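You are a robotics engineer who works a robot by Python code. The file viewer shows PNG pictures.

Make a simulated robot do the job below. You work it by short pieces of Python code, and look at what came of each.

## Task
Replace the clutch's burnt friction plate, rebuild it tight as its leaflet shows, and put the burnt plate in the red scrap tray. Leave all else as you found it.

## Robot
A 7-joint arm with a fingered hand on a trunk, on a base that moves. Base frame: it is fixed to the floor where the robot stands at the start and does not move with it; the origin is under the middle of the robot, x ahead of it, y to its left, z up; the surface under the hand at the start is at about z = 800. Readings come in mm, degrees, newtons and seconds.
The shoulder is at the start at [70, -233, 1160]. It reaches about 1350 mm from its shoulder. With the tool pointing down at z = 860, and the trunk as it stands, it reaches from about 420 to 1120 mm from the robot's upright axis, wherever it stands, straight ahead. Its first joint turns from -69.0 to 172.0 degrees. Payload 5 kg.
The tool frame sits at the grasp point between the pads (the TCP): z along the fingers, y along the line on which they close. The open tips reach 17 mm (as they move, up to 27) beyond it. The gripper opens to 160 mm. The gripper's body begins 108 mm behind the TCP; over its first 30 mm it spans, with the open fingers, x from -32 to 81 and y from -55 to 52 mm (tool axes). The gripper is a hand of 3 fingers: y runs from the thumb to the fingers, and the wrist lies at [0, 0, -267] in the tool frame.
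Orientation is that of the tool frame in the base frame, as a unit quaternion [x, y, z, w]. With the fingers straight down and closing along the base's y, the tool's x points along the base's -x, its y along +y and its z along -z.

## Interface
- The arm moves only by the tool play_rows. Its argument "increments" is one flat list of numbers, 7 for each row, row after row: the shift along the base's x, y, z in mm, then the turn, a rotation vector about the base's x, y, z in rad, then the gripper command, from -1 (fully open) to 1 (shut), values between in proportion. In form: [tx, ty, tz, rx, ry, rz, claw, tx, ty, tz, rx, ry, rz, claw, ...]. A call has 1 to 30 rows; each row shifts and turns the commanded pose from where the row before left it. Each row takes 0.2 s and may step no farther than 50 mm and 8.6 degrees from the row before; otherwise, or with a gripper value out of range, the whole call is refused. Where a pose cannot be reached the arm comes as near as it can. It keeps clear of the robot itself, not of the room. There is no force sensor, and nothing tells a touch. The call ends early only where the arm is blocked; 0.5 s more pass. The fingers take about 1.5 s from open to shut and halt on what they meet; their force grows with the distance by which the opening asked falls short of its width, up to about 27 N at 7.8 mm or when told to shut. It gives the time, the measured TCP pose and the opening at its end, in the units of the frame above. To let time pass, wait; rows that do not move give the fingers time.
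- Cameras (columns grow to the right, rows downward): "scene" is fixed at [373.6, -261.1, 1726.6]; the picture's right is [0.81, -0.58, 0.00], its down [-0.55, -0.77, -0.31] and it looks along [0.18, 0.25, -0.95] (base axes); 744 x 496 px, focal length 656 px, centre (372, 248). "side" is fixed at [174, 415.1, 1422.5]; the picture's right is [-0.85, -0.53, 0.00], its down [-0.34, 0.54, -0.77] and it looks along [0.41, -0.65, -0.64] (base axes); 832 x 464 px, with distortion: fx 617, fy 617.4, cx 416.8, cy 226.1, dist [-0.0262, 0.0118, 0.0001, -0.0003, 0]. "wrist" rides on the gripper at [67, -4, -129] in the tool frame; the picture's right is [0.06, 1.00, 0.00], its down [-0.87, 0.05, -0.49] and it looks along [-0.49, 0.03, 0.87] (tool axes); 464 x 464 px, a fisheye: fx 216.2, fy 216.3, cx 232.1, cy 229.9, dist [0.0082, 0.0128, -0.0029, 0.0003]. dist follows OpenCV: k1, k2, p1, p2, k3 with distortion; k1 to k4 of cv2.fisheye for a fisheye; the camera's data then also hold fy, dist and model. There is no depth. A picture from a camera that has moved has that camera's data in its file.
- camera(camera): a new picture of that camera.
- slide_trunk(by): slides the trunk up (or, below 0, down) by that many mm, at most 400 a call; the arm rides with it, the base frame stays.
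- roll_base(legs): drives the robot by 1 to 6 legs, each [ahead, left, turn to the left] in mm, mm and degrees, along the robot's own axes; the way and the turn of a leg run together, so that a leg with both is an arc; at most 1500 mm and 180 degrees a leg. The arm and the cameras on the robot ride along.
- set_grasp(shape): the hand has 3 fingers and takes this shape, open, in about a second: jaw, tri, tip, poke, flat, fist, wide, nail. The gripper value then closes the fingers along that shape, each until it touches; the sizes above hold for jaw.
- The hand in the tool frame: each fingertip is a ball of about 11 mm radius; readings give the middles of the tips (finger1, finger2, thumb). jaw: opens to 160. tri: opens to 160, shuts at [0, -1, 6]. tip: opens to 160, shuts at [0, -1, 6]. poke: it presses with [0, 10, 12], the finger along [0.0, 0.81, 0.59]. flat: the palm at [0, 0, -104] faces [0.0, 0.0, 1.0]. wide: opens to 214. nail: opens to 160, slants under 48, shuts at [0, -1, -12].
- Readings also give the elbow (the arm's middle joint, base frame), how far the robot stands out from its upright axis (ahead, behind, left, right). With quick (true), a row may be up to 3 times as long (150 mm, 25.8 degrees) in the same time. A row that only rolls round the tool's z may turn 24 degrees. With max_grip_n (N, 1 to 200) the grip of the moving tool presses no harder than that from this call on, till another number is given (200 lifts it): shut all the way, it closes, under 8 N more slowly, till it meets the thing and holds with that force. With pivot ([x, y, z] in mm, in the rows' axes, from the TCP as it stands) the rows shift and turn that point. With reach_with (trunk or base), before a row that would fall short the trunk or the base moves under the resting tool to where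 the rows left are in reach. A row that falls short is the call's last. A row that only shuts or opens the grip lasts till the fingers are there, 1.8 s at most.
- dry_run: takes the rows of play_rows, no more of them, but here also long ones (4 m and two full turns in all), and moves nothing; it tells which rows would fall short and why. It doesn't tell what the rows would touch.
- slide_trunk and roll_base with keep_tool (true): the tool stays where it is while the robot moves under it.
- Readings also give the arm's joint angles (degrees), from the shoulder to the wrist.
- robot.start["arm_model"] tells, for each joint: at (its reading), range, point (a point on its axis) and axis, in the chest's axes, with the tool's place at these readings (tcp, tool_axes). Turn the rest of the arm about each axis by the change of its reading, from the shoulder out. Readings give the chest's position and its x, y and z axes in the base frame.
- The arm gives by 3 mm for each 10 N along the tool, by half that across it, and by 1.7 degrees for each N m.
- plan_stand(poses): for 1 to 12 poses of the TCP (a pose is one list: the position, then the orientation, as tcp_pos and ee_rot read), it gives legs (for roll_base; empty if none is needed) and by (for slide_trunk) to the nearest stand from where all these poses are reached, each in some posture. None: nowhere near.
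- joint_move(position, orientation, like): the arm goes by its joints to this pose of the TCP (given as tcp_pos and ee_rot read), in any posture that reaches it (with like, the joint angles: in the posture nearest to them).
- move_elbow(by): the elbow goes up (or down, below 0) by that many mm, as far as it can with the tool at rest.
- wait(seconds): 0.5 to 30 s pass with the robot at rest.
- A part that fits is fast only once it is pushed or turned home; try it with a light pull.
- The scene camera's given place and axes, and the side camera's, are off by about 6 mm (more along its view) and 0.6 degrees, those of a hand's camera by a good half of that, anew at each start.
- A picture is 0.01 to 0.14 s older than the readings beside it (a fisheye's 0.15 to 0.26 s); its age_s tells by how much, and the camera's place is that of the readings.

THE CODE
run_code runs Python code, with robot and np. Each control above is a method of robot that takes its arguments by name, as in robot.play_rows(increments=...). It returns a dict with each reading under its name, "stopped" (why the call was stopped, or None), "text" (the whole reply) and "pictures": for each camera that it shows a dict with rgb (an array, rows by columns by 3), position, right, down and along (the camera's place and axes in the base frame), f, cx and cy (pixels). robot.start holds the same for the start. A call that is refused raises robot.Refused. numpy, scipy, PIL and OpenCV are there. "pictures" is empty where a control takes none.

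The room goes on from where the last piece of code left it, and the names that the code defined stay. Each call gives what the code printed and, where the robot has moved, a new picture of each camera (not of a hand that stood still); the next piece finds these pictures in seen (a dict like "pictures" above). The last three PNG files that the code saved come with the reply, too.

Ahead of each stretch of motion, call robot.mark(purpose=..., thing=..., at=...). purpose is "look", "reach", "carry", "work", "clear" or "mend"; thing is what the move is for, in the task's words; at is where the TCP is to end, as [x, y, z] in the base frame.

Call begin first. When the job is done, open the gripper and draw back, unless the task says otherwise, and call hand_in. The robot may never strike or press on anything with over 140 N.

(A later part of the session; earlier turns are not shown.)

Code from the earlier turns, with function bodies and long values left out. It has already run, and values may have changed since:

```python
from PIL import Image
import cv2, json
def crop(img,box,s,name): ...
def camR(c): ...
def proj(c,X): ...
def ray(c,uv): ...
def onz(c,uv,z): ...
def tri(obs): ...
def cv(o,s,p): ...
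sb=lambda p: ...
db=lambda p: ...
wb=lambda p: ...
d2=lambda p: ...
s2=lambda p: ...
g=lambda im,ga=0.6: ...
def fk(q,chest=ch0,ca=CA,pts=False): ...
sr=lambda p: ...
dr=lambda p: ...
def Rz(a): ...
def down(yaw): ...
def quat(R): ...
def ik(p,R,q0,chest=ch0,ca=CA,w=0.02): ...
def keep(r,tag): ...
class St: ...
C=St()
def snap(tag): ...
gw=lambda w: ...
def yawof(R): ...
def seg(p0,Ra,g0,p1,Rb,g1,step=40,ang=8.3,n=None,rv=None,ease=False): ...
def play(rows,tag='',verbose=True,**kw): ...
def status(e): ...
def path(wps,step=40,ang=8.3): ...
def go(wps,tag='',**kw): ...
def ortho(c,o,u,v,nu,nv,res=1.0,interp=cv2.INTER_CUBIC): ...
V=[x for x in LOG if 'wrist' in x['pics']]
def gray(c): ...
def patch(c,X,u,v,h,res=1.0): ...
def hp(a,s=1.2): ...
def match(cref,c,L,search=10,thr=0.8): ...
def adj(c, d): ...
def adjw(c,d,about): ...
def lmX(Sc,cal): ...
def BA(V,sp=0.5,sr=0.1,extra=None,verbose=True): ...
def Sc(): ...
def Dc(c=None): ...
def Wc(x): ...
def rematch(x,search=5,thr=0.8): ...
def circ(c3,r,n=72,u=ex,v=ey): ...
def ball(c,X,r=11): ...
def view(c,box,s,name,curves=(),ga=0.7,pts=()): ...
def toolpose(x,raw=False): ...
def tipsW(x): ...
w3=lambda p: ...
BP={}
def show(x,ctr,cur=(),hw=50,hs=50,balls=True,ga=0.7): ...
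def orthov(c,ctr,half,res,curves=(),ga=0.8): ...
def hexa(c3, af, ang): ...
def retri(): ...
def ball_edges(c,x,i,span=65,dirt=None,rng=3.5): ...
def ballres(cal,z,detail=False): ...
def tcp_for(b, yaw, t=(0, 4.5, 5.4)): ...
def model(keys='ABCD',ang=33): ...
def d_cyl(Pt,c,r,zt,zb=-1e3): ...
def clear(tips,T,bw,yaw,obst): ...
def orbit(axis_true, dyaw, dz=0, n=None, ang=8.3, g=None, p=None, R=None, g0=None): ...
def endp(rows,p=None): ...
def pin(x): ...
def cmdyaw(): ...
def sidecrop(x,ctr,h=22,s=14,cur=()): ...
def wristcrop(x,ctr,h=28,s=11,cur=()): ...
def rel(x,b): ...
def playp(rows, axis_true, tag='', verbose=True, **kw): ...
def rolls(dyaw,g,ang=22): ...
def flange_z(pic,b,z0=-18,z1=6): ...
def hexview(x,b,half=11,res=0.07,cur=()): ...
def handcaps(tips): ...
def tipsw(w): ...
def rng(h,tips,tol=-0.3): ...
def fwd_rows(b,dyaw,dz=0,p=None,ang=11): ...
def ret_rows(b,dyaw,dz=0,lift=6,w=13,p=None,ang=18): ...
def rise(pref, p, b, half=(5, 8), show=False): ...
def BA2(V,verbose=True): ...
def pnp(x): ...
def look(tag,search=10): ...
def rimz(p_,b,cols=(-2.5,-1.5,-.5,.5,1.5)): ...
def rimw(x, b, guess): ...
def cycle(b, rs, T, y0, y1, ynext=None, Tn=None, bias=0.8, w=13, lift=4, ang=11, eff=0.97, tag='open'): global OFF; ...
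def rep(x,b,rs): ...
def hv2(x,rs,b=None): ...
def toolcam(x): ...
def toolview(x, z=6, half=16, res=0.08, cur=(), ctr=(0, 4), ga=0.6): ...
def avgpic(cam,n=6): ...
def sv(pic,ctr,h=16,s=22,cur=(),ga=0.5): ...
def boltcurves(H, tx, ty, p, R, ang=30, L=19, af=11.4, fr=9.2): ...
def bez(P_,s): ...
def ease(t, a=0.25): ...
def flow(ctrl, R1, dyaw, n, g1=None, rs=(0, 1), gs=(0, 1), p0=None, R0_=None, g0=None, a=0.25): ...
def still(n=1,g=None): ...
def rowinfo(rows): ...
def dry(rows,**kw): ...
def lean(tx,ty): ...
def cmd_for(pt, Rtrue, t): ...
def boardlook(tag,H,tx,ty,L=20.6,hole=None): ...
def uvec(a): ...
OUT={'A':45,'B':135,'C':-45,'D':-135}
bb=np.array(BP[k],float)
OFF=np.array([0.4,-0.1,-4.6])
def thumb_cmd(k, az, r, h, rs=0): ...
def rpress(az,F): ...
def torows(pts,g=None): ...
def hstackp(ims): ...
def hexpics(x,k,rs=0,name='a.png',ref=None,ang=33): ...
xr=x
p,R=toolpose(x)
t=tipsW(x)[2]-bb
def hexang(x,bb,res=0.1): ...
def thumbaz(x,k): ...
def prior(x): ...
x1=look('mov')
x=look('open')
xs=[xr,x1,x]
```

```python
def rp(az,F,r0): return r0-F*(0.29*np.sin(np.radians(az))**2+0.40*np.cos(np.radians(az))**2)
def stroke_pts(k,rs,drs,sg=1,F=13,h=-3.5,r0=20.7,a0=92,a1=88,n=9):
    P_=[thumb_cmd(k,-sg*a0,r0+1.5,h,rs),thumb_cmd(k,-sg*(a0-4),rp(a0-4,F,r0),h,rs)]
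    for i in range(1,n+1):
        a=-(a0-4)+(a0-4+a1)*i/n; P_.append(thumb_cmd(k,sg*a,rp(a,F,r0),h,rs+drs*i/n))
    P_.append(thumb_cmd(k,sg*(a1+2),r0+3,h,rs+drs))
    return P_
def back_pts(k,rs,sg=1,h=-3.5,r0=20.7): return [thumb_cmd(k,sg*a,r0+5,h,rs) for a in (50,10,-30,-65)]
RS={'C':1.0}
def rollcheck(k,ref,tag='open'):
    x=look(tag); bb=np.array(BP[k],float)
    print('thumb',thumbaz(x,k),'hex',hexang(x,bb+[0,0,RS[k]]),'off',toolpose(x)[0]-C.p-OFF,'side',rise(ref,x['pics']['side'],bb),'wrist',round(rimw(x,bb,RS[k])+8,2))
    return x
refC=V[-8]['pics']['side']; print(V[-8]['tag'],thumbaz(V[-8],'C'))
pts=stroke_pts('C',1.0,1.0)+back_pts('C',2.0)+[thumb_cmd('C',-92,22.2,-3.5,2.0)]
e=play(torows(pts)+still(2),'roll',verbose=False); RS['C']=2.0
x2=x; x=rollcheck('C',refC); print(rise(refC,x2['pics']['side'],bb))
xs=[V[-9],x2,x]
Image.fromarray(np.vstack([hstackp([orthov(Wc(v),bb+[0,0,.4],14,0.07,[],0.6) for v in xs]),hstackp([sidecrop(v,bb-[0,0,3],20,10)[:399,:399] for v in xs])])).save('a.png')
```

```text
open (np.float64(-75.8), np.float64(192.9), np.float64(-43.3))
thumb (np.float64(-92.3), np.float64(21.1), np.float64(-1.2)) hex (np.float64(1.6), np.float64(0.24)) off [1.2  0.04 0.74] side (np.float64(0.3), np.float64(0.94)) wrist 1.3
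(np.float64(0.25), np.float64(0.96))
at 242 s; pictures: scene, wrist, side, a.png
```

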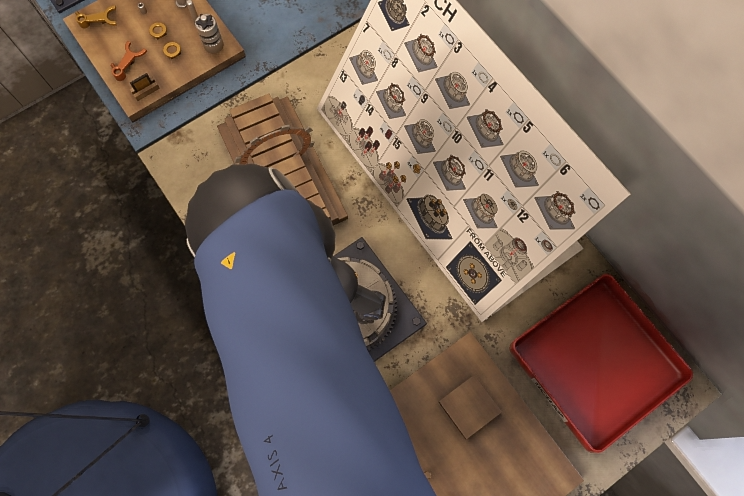

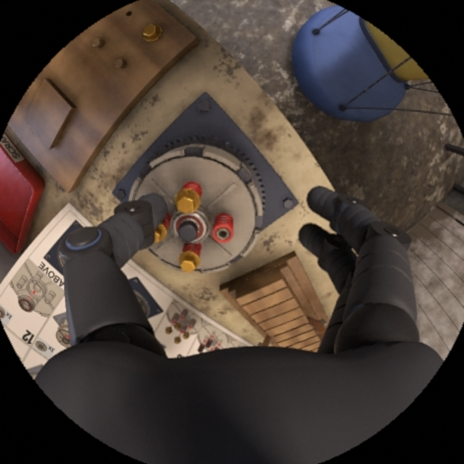

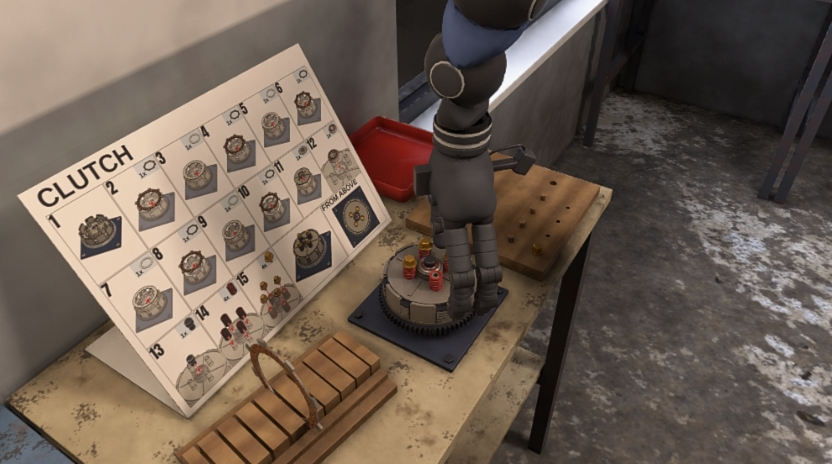

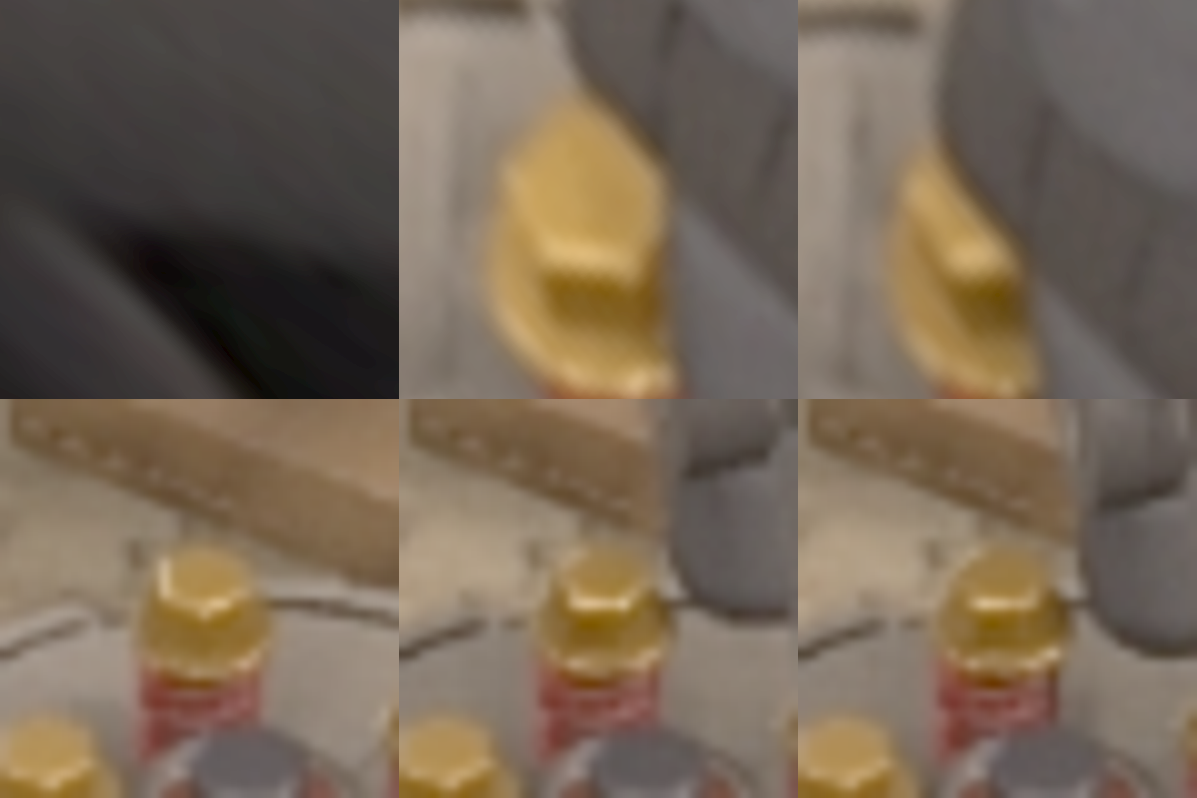

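```python
RS['C']=0.7; OFF=OFF+[0.5,0,0.3]
xs=[x]
F=22
for az in ((-88,-70,-52,-34),(-22,),(-10,)):
    e=play(torows([thumb_cmd('C',a,rp(a,F,20.5),-3.8,RS['C']) for a in az])+still(1),'roll',verbose=False)
    x=look('mov'); xs.append(x); print(az,thumbaz(x,'C'),hexang(x,bb+[0,0,0.8]),'defl',(toolpose(x)[0]-C.p-OFF).round(1),x['tips'][2])
Image.fromarray(np.vstack([hstackp([orthov(Wc(v),bb+[0,0,.8],14,0.07,[],0.6) for v in xs]),hstackp([hexview(v,bb+[0,0,.8],14) for v in xs])])).save('a.png')
```

```text
(-88, -70, -52, -34) (np.float64(-30.3), np.float64(18.0), np.float64(-1.6)) (np.float64(44.8), np.float64(0.32)) defl [-0.2 -1.8  0.9] [ -0.3 -66.2   5. ]
(-22,) (np.float64(-23.9), np.float64(17.4), np.float64(-0.6)) (np.float64(56.5), np.float64(0.38)) defl [ 0.9 -3.   2. ] [  0.  -64.    5.2]
(-10,) (np.float64(-16.2), np.float64(16.6), np.float64(0.7)) (np.float64(0.7), np.float64(0.34)) defl [ 1.3 -3.8  2.5] [ -0.3 -62.8   4.6]
at 245 s; pictures: scene, wrist, side, a.png
```

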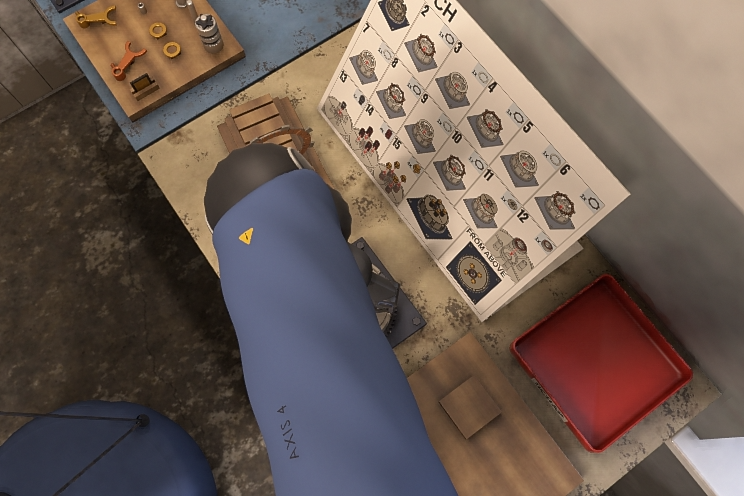

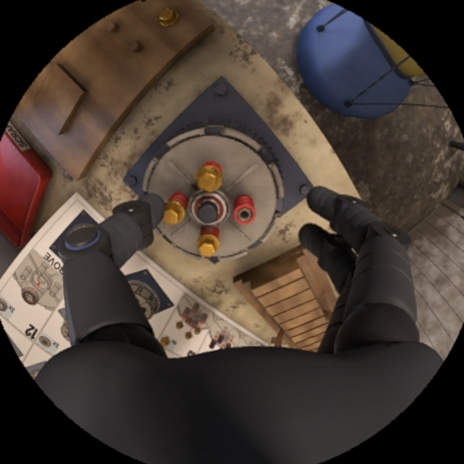

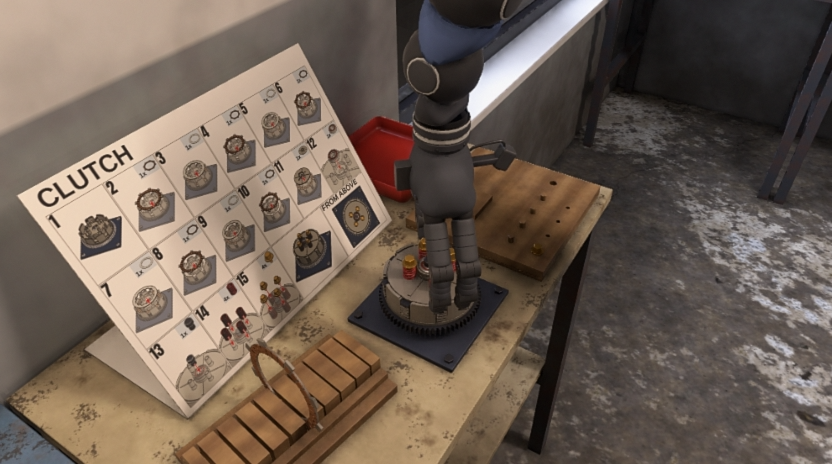

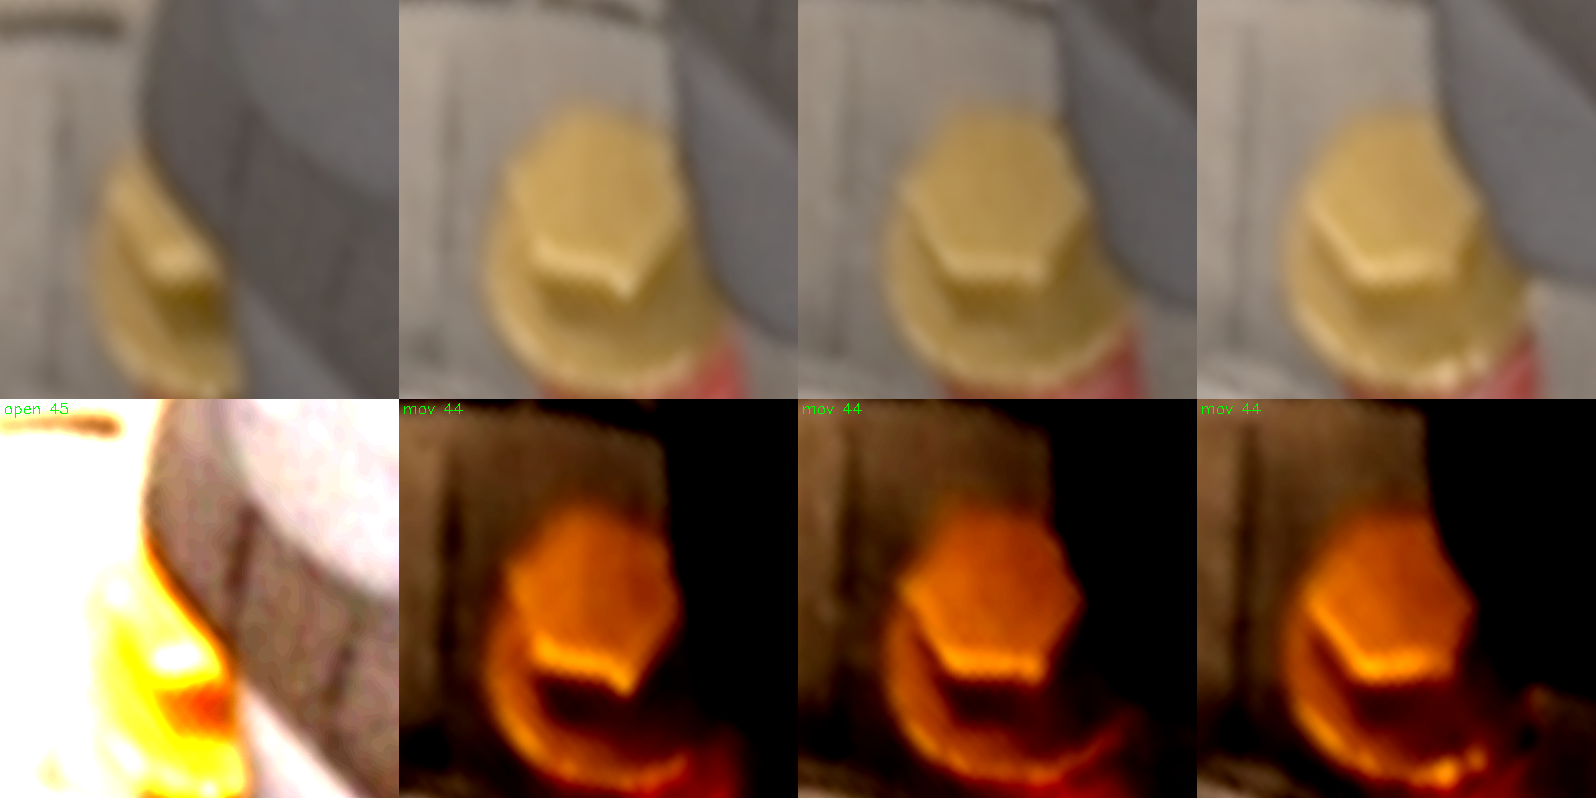

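```python
def rc(az): return 13.9-0.7*np.cos(np.radians(az))**2
def crank_pts(k,rs,n,sg=1,h=0.5,a0=100,a1=95,first=None,drs=0.55,last_back=True,dr=0):
    P_=[]
    for j in range(n):
        if j==0 and first is not None: az=np.linspace(first,a1,int(np.ceil((a1-first)/24))+1)[1:]
        else:
            P_.append(thumb_cmd(k,-sg*(a0-3),rc(a0)+0.6+dr,h,rs)); az=np.linspace(-(a0-3),a1,9)[1:]
        for a in az:
            P_.append(thumb_cmd(k,sg*a,rc(a)+dr,h,rs+sg*drs*(a+a0)/(a0+a1)))
        rs+=sg*drs
        P_.append(thumb_cmd(k,sg*(a1+3),22,h+0.5,rs))
        if j<n-1 or last_back:
            P_+=[thumb_cmd(k,sg*a,r_,h+0.5,rs) for a,r_ in ((62,25),(16,25),(-30,25),(-72,24),(-a0,22))]
    return P_,rs
pts,RS['C']=crank_pts('C',0.6,4,first=-10)
robot.mark(purpose='work',thing='clutch bolt',at=list(map(float,pts[-1]+OFF)))
rows=torows(pts)+still(2); rowinfo(rows)
e=play(rows,'crank',verbose=False); x2=x; x=rollcheck('C',refC); print(RS)
xs=[V[-5],x]
Image.fromarray(np.vstack([hstackp([orthov(Wc(v),bb+[0,0,.4],14,0.07,[],0.6) for v in xs]),hstackp([sidecrop(v,bb-[0,0,3],20,10)[:399,:399] for v in xs])])).save('a.png')
```

```text
58 rows, max step 19.5 mm, 0.0 deg
thumb (np.float64(-100.9), np.float64(22.2), np.float64(4.7)) hex (np.float64(16.6), np.float64(0.15)) off [ 0.39 -0.64  0.61] side (np.float64(1.8), np.float64(0.96)) wrist 3.25
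{'C': 2.8}
at 258 s; pictures: scene, wrist, side, a.png
```

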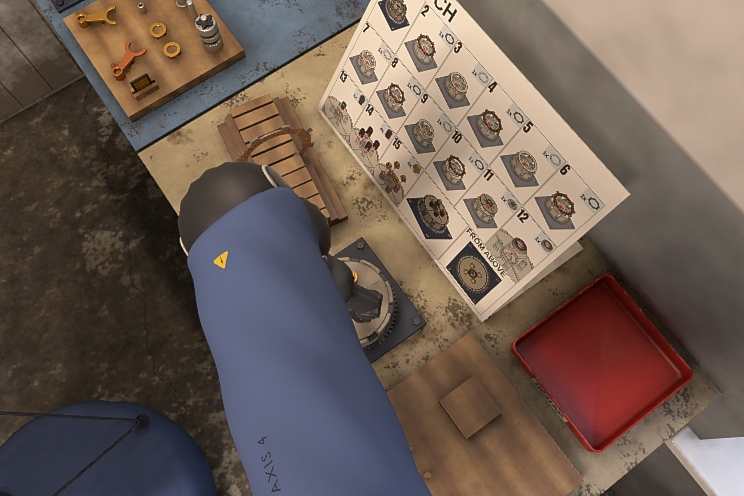

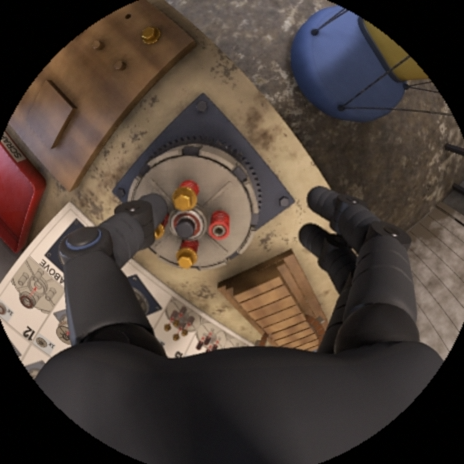

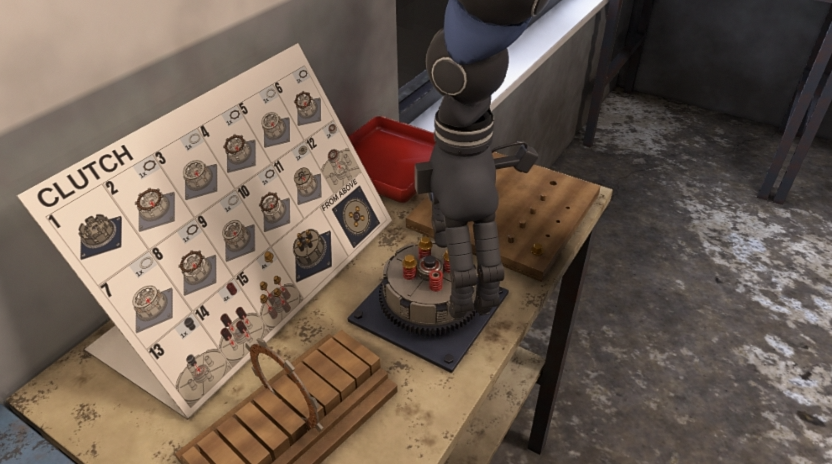

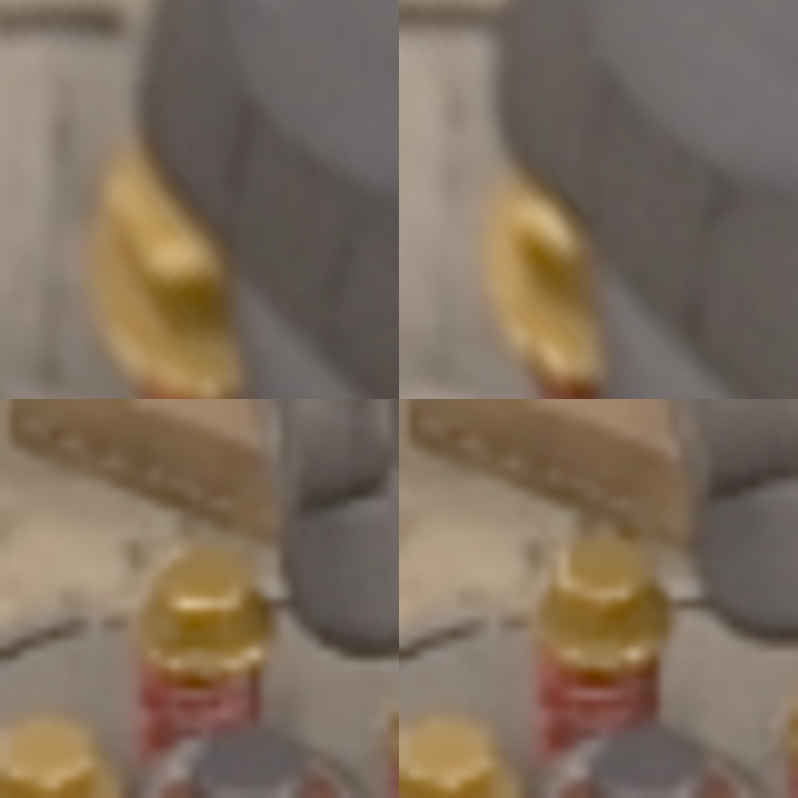

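```python
OFF=OFF+[0.2,-0.3,0.3]
pts,RS['C']=crank_pts('C',2.2,3)
rows=torows(pts)+still(2)
e=play(rows,'crank',verbose=False); x2=x; x=rollcheck('C',refC); print(RS)
xs=[x2,x]
Image.fromarray(np.vstack([hstackp([orthov(Wc(v),bb+[0,0,.4],14,0.07,[],0.6) for v in xs]),hstackp([sidecrop(v,bb-[0,0,3],20,10)[:399,:399] for v in xs])])).save('a.png')
```

```text
thumb (np.float64(-103.5), np.float64(21.4), np.float64(6.3)) hex (np.float64(14.5), np.float64(0.35)) off [1.66 0.93 1.02] side (np.float64(2.65), np.float64(0.96)) wrist 3.6
{'C': 3.8499999999999996}
at 268 s; pictures: scene, wrist, side, a.png
```

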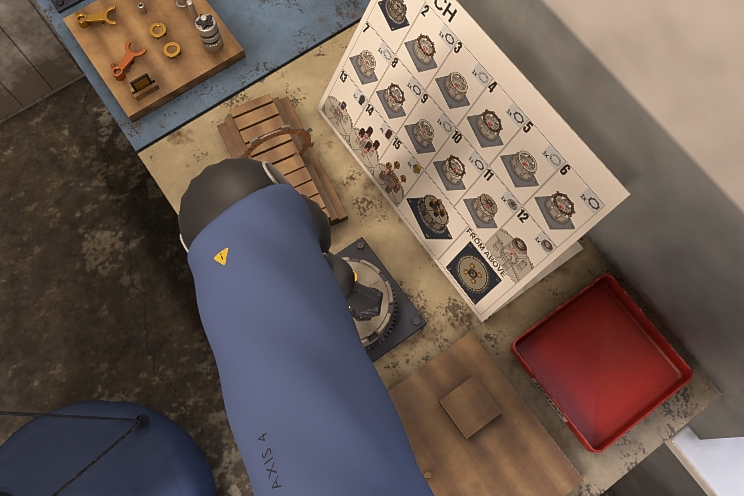

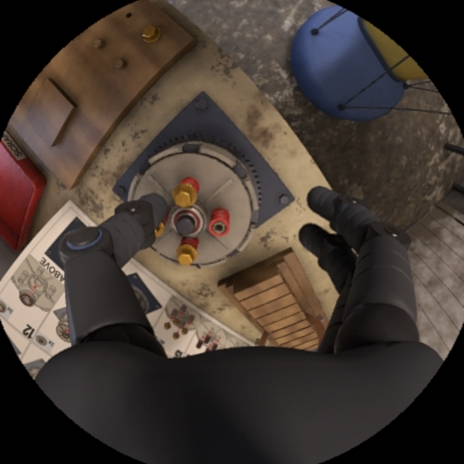

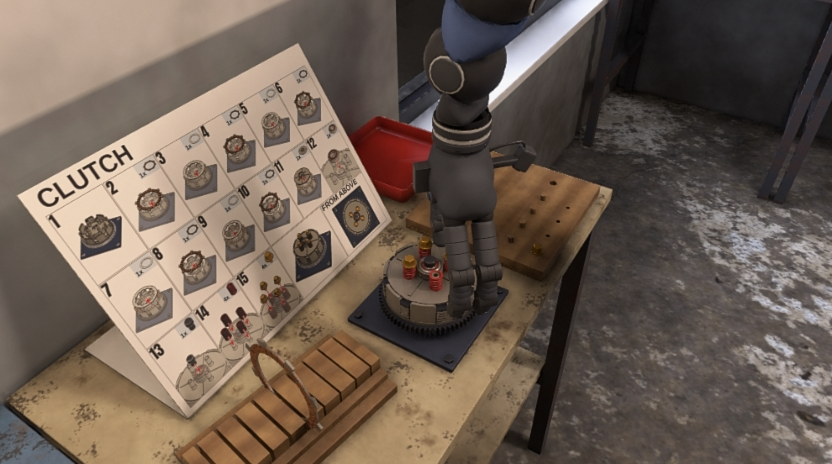

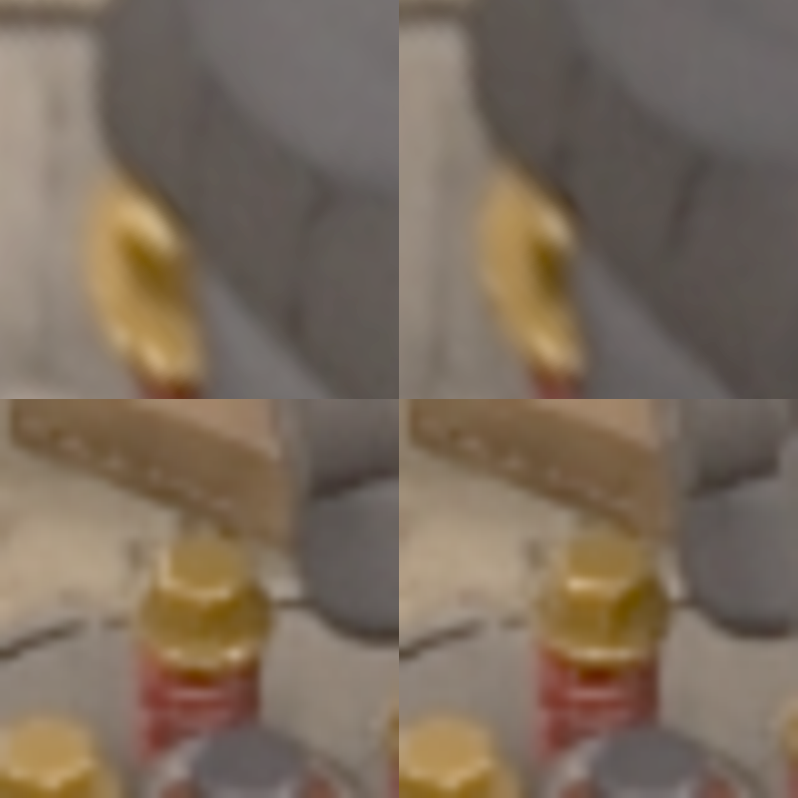

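```python
def reoff(x,w=0.8):
    global OFF
    OFF=OFF+w*(toolpose(x)[0]-C.p-OFF)
reoff(x)
def crank(k,n,sg=1,h=0.3,drs=0.5,ref=None,dr=0,end_open=False):
    global x
    for j in range(n):
        lastb=not(end_open and j==n-1)
        pts,RS[k]=crank_pts(k,RS[k],1,sg=sg,h=h,drs=drs,dr=dr,last_back=lastb)
        e=play(torows(pts)+still(1 if j<n-1 else 2),'crank',verbose=False)
        x=look('open' if j==n-1 else 'mov'); bb=np.array(BP[k],float)
        print('rs %.1f'%RS[k],'thumb',*thumbaz(x,k),'hex',*hexang(x,bb+[0,0,RS[k]]),'off',(toolpose(x)[0]-C.p-OFF).round(1),'pos',(x['pos']-C.p-OFF).round(1),'side',*rise(ref,x['pics']['side'],bb),'wrist',round(rimw(x,bb,RS[k])+8,2))
    return x
RS['C']=3.0; x2=x
x=crank('C',3,ref=refC)
xs=[x2]+V[-3:]
Image.fromarray(np.vstack([hstackp([orthov(Wc(v),bb+[0,0,.4],14,0.07,[],0.6) for v in xs]),hstackp([sidecrop(v,bb-[0,0,3],20,10)[:399,:399] for v in xs])])).save('a.png')
```

```text
rs 3.5 thumb -93.7 22.4 5.4 hex 50.4 0.32 off [ 1.2 -2.6  1.1] pos [-1.7 -0.3  1.4] side 3.05 0.97 wrist 3.5
rs 4.0 thumb -100.9 24.4 5.1 hex 7.6 0.23 off [-0.4 -1.8  0.4] pos [-2.9  1.2 -0.3] side 3.75 0.96 wrist 4.05
rs 4.5 thumb -109.1 23.8 6.9 hex 15.9 0.24 off [-1.6  1.5  1.7] pos [-2.4  1.7  1.8] side 4.1 0.96 wrist 6.35
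at 278 s; pictures: scene, wrist, side, a.png
```

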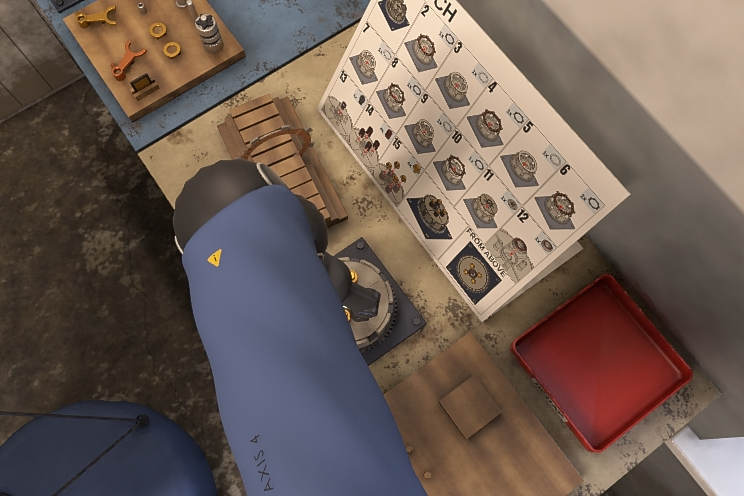

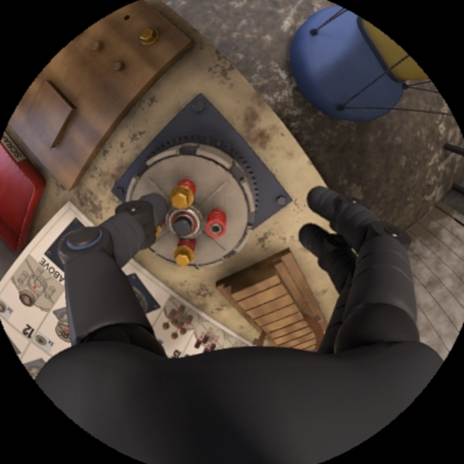

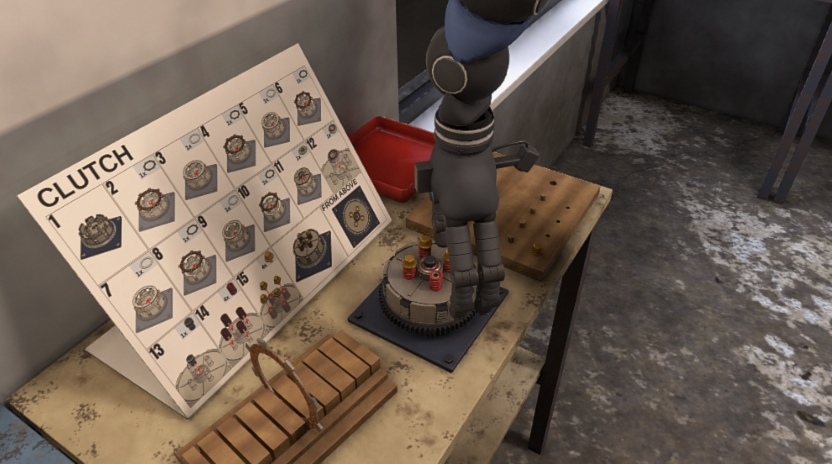

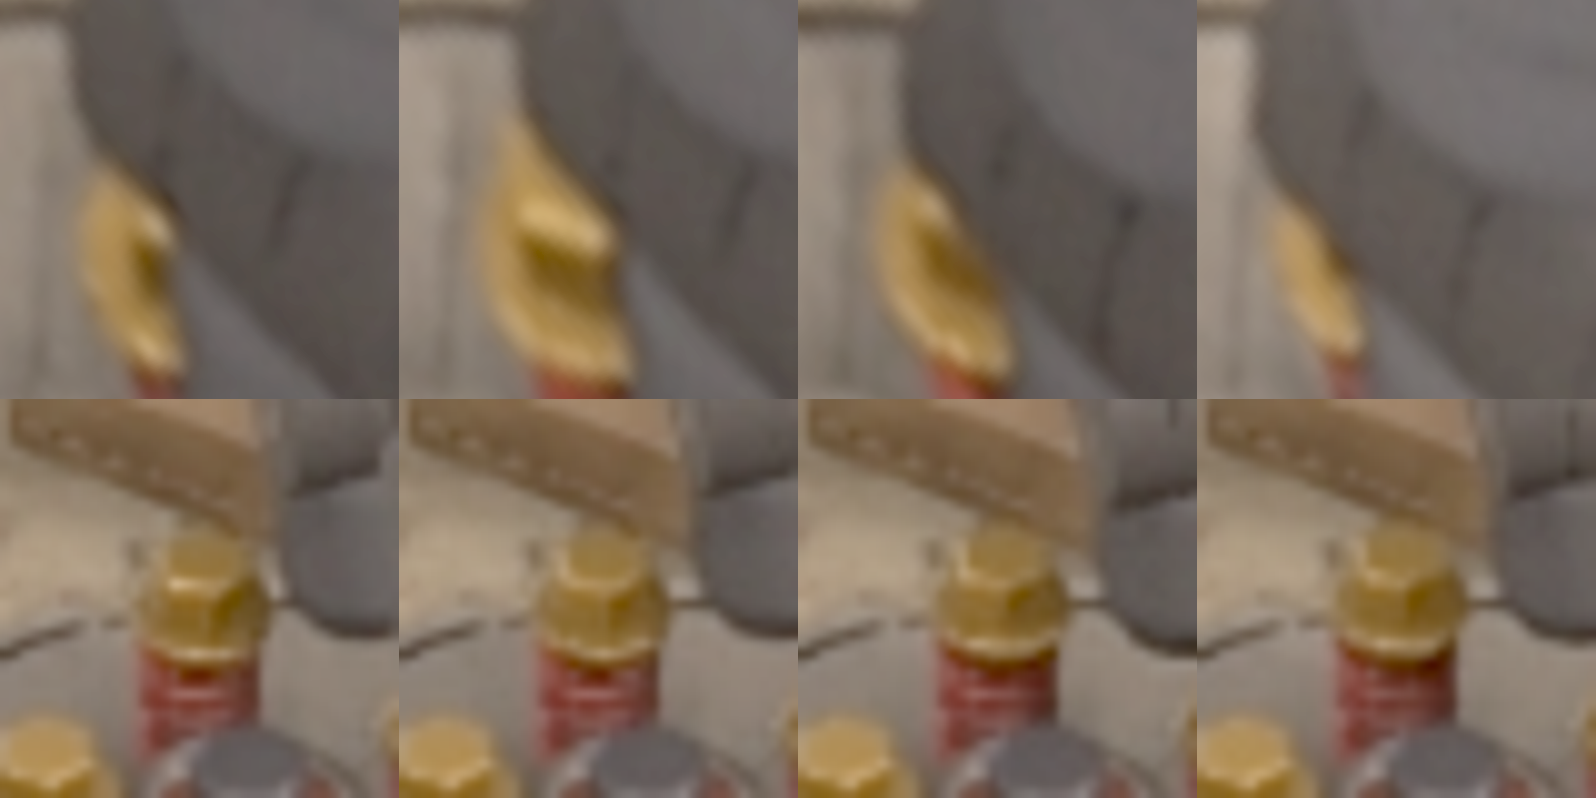

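```python
def crank(k,n,sg=1,h=0.3,drs=0.5,ref=None,dr=0,end_open=False):
    global x
    for j in range(n):
        lastb=not(end_open and j==n-1)
        pts,RS[k]=crank_pts(k,RS[k],1,sg=sg,h=h,drs=drs,dr=dr,last_back=lastb)
        e=play(torows(pts)+still(2),'crank',verbose=False)
        x=look('pull'); bb=np.array(BP[k],float)
        print('rs %.1f'%RS[k],'thumb',*thumbaz(x,k),'hex',*hexang(x,bb+[0,0,RS[k]]),'off',(toolpose(x)[0]-C.p-OFF).round(1),'pos',(x['pos']-C.p-OFF).round(1),'side',*rise(ref,x['pics']['side'],bb),'wrist',round(rimw(x,bb,RS[k])+8,2))
        reoff(x)
    return x
reoff(x); RS['C']=4.2; x2=x
x=crank('C',2,ref=refC)
xs=[x2]+V[-2:]
Image.fromarray(np.vstack([hstackp([orthov(Wc(v),bb+[0,0,.4],14,0.07,[],0.6) for v in xs]),hstackp([sidecrop(v,bb-[0,0,3],20,10)[:399,:399] for v in xs])])).save('a.png')
```

```text
rs 4.7 thumb -101.3 22.6 6.3 hex 14.1 0.33 off [ 1.  -0.6  0.9] pos [-0.7 -0.3  0.3] side 4.3 0.97 wrist 4.8
rs 5.2 thumb -101.2 22.9 7.2 hex 59.0 0.11 off [-0.4 -0.6  0.5] pos [-2.9 -0.   0.9] side 4.7 0.96 wrist 5.0
at 285 s; pictures: scene, wrist, side, a.png
```

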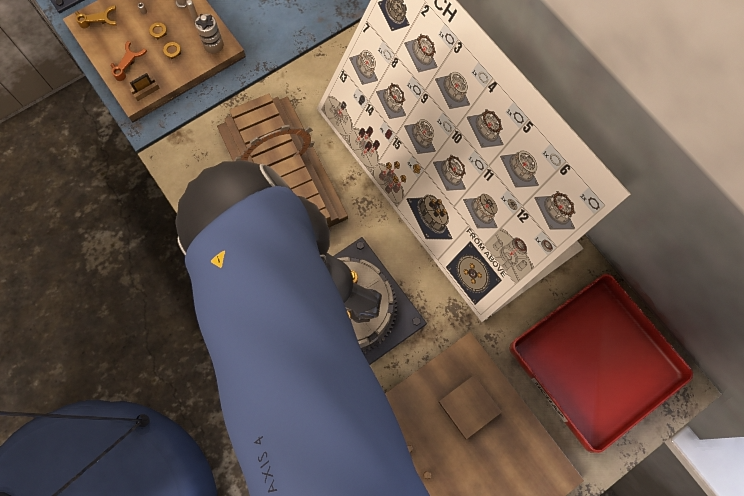

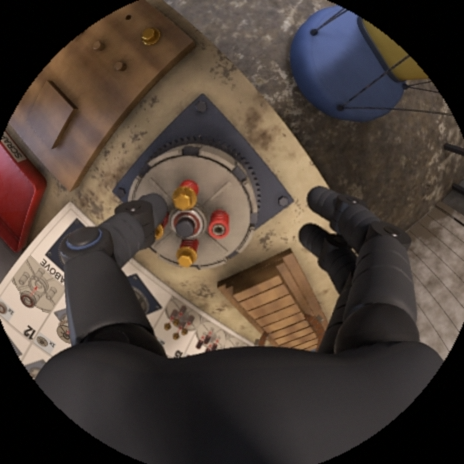

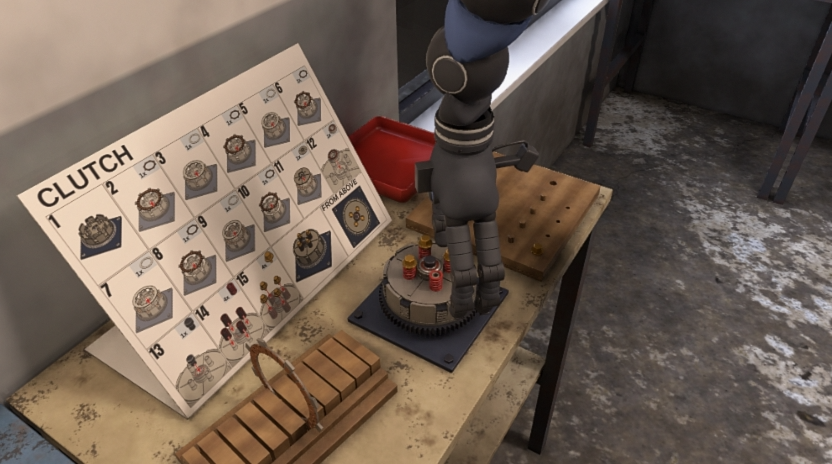

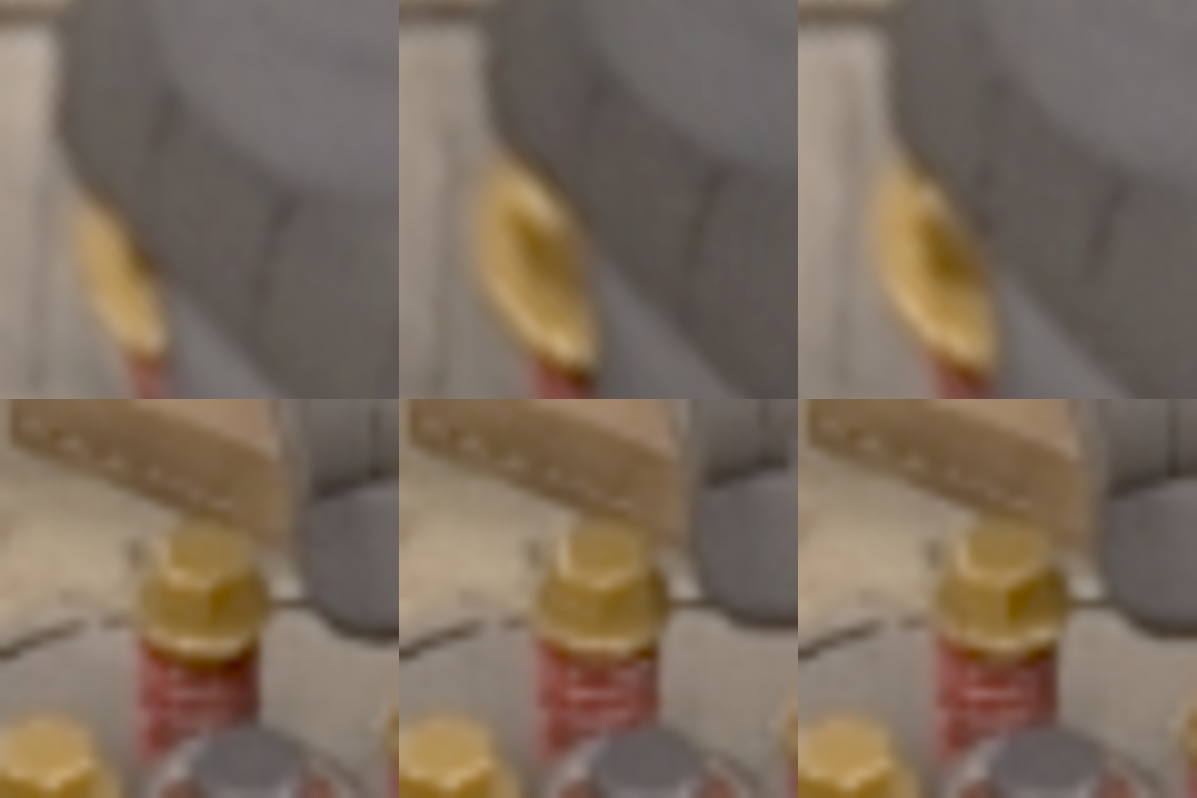

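```python
RS['C']=4.8; x2=x
x=crank('C',2,ref=refC,drs=0.4)
xs=[x2]+V[-2:]
Image.fromarray(np.vstack([hstackp([orthov(Wc(v),bb+[0,0,.4],14,0.07,[],0.6) for v in xs]),hstackp([sidecrop(v,bb-[0,0,3],20,10)[:399,:399] for v in xs])])).save('a.png')
```

```text
rs 5.2 thumb -100.4 21.2 5.5 hex 6.9 0.08 off [ 1.1  0.1 -1.4] pos [-0.2 -0.2 -2.2] side 4.9 0.95 wrist 5.35
rs 5.6 thumb -103.3 23.1 7.8 hex 8.3 0.5 off [-1.1  0.   0.7] pos [-2.7 -1.  -0.2] side 4.9 0.95 wrist 4.8
at 292 s; pictures: scene, wrist, side, a.png
```

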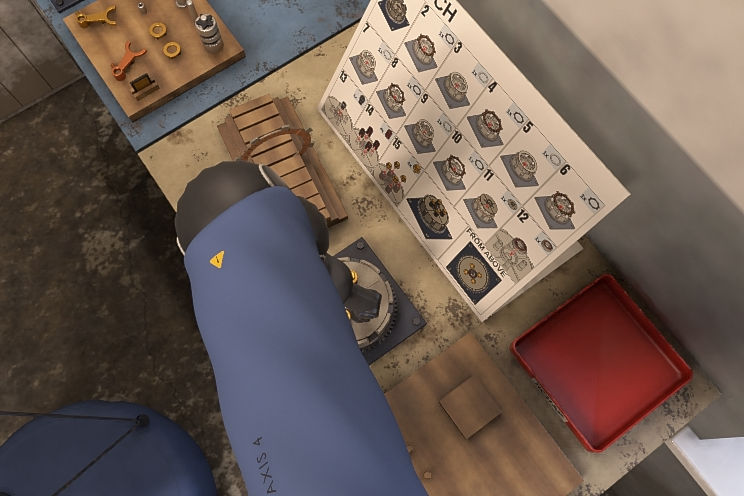

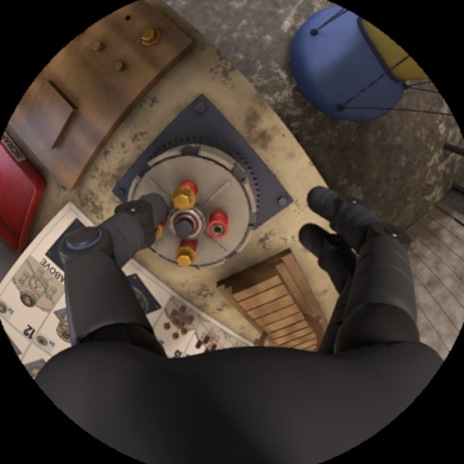

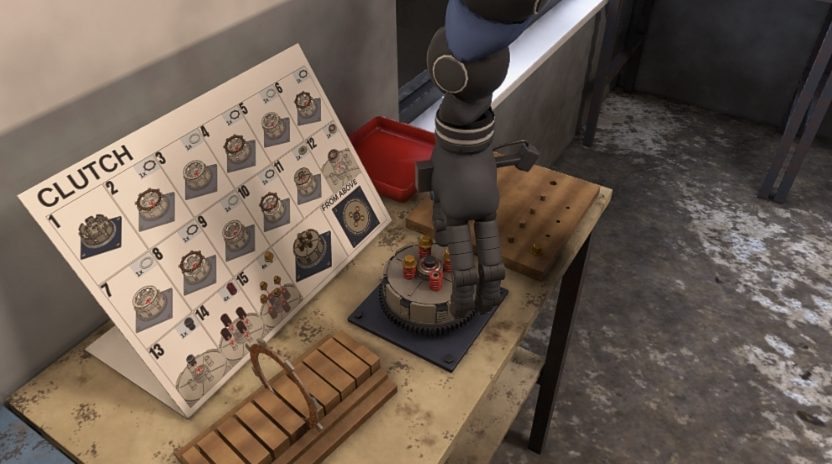

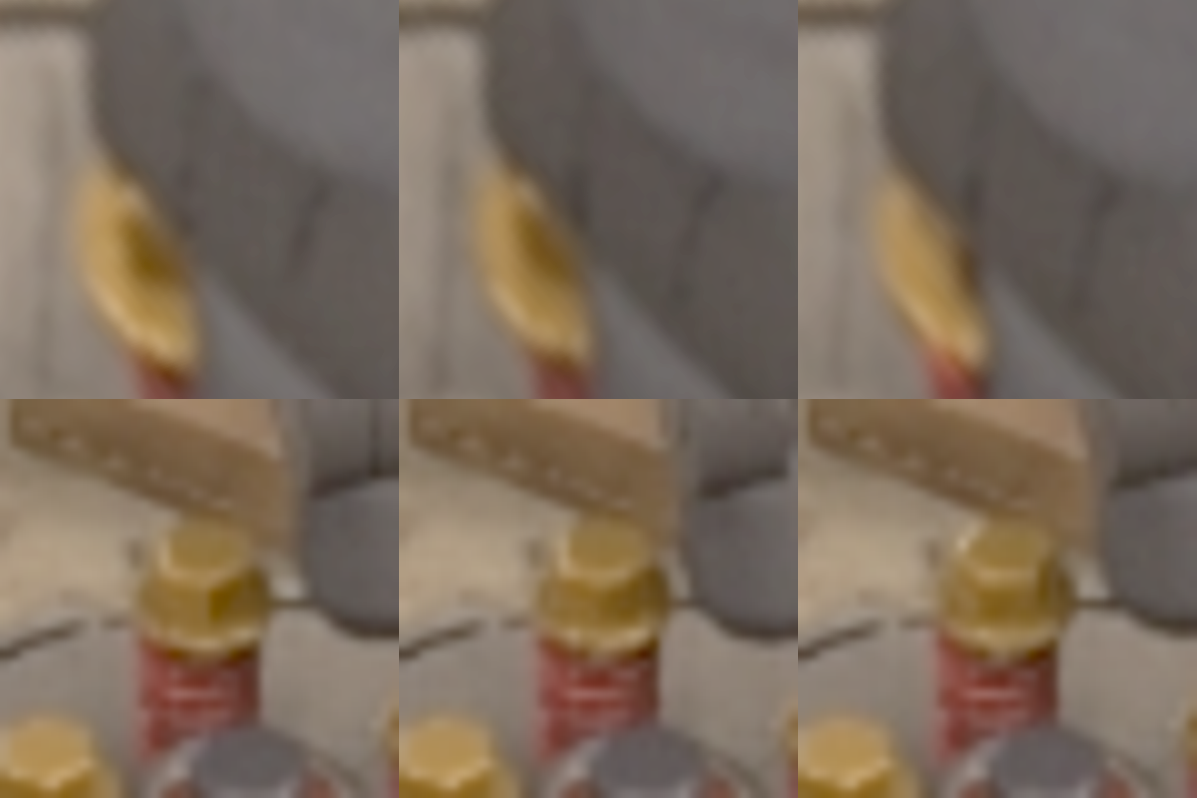

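```python
RS['C']=5.0; TV=np.array([0,4.6,6.8]); top=bb+[0,0,5.0]
def vcmd(top,yaw,dz=0,t=TV): return cmd_for(np.array(top)+[0,0,dz],down(yaw),t)
p1,R1=vcmd(top,45,12)
robot.mark(purpose='reach',thing='clutch bolt',at=list(map(float,p1+OFF-[0,0,12])))
rows=flow([C.p+[0,0,30],p1+[0,0,14],p1],R1,0,7,g1=gw(13),gs=(0.15,0.9))+still(2,gw(13)); rowinfo(rows); print((C.p+np.cumsum(np.array(rows)[:,:3],0)).round(0).tolist())
e=play(rows,'over C')
x=look('open'); print('off',toolpose(x)[0]-C.p-OFF,'hex',hexang(x,top),'rel',rel(x,top)); reoff(x)
hexpics(x,'C',rs=5.0,ang=hexang(x,top)[0])
```

```text
9 rows, max step 16.9 mm, 0.1 deg
[[425.0, -64.0, 914.0], [433.0, -68.0, 925.0], [447.0, -75.0, 930.0], [462.0, -83.0, 932.0], [477.0, -90.0, 930.0], [489.0, -97.0, 925.0], [491.0, -98.0, 921.0], [491.0, -98.0, 921.0], [491.0, -98.0, 921.0]]
over C t 294.4 pos [492.  -96.3 919.5] err [ 1.14  1.29 -1.86] rerr [ 0.16 -0.38  0.77] yaw 45.0 w 12.6 
   tips [[14.9, 17.2, 6.5], [-14.7, 17.0, 4.8], [-0.5, -17.3, 4.8]] q [ 122.4   27.1 -120.1  111.   -66.6   21.4   35.9]
off [-0.03 -0.91 -0.25] hex (np.float64(6.6), np.float64(0.47)) rel [-0.62  5.19 18.56]
at 294 s; pictures: scene, wrist, side, a.png
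```

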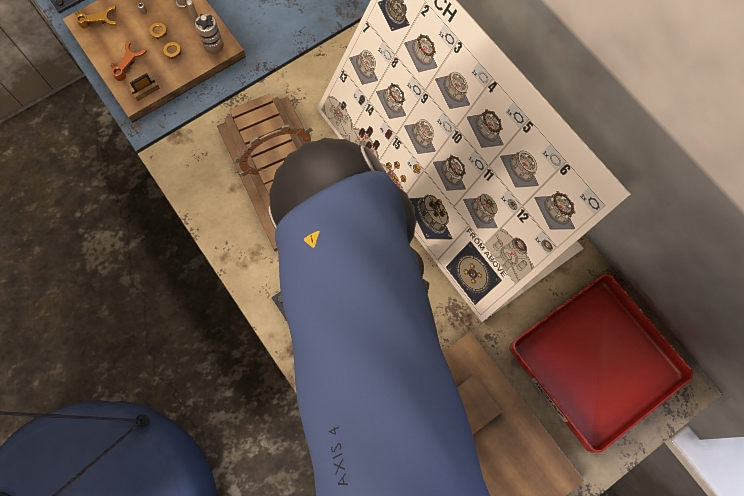

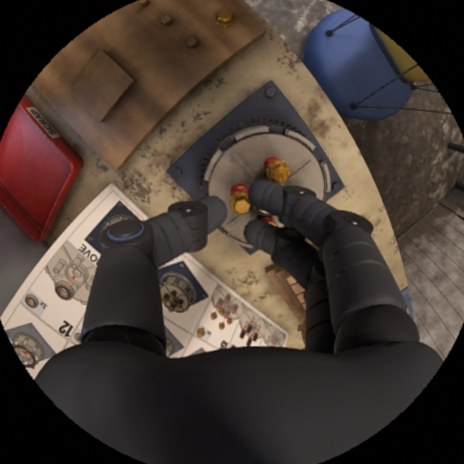

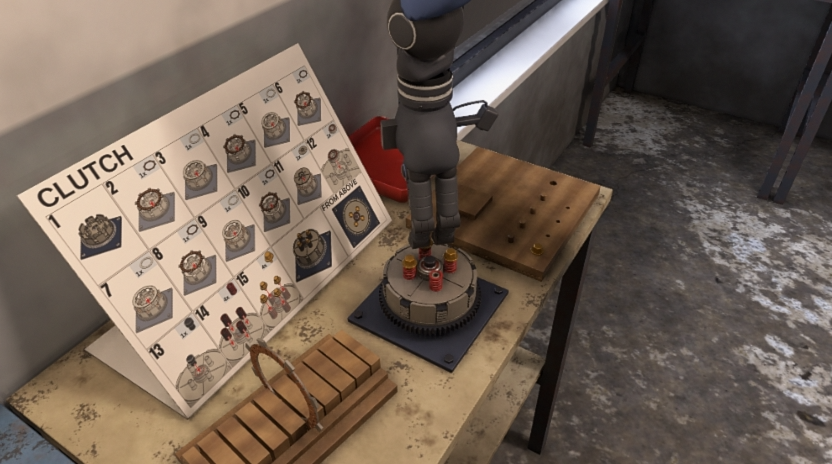

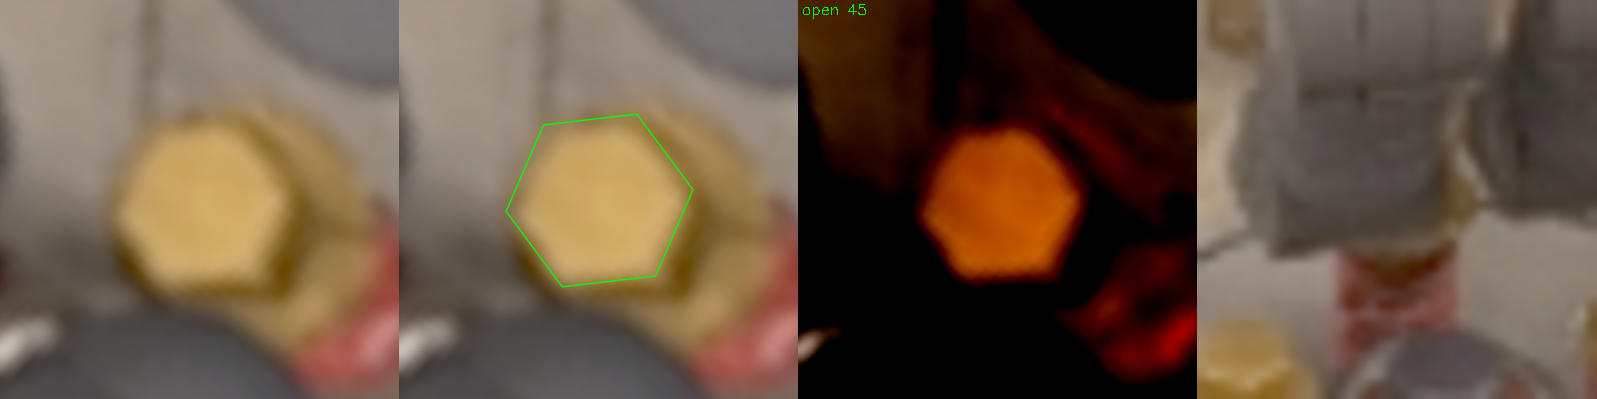

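```python
p1,R1=vcmd(top,34,0)
e=play(flow([p1],R1,-11,3,g1=gw(9),a=0.34),'down',verbose=False)
e=play(still(1,1)+still(4,1),'shut',max_grip_n=4)
x=look('pull'); print('off',toolpose(x)[0]-C.p-OFF,'rel',rel(x,top))
Image.fromarray(hstackp([toolview(x,6.8,16,0.06),sv(x['pics']['side'],top-[0,0,5],18,15)])).save('a.png')
```

```text
shut t 296.9 pos [490.2 -96.2 908. ] err [-0.01  1.22 -1.56] rerr [0.24 0.11 0.82] yaw 34.1 w 0.1 
   tips [[15.1, 8.6, 5.7], [-15.6, 8.9, 6.4], [-0.1, -11.5, 5.3]] q [ 120.6   27.3 -119.1  110.7  -67.5   20.5   46.6]
off [-0.21  0.06  0.05] rel [-0.18  4.4   6.88]
at 297 s; pictures: scene, wrist, side, a.png
```

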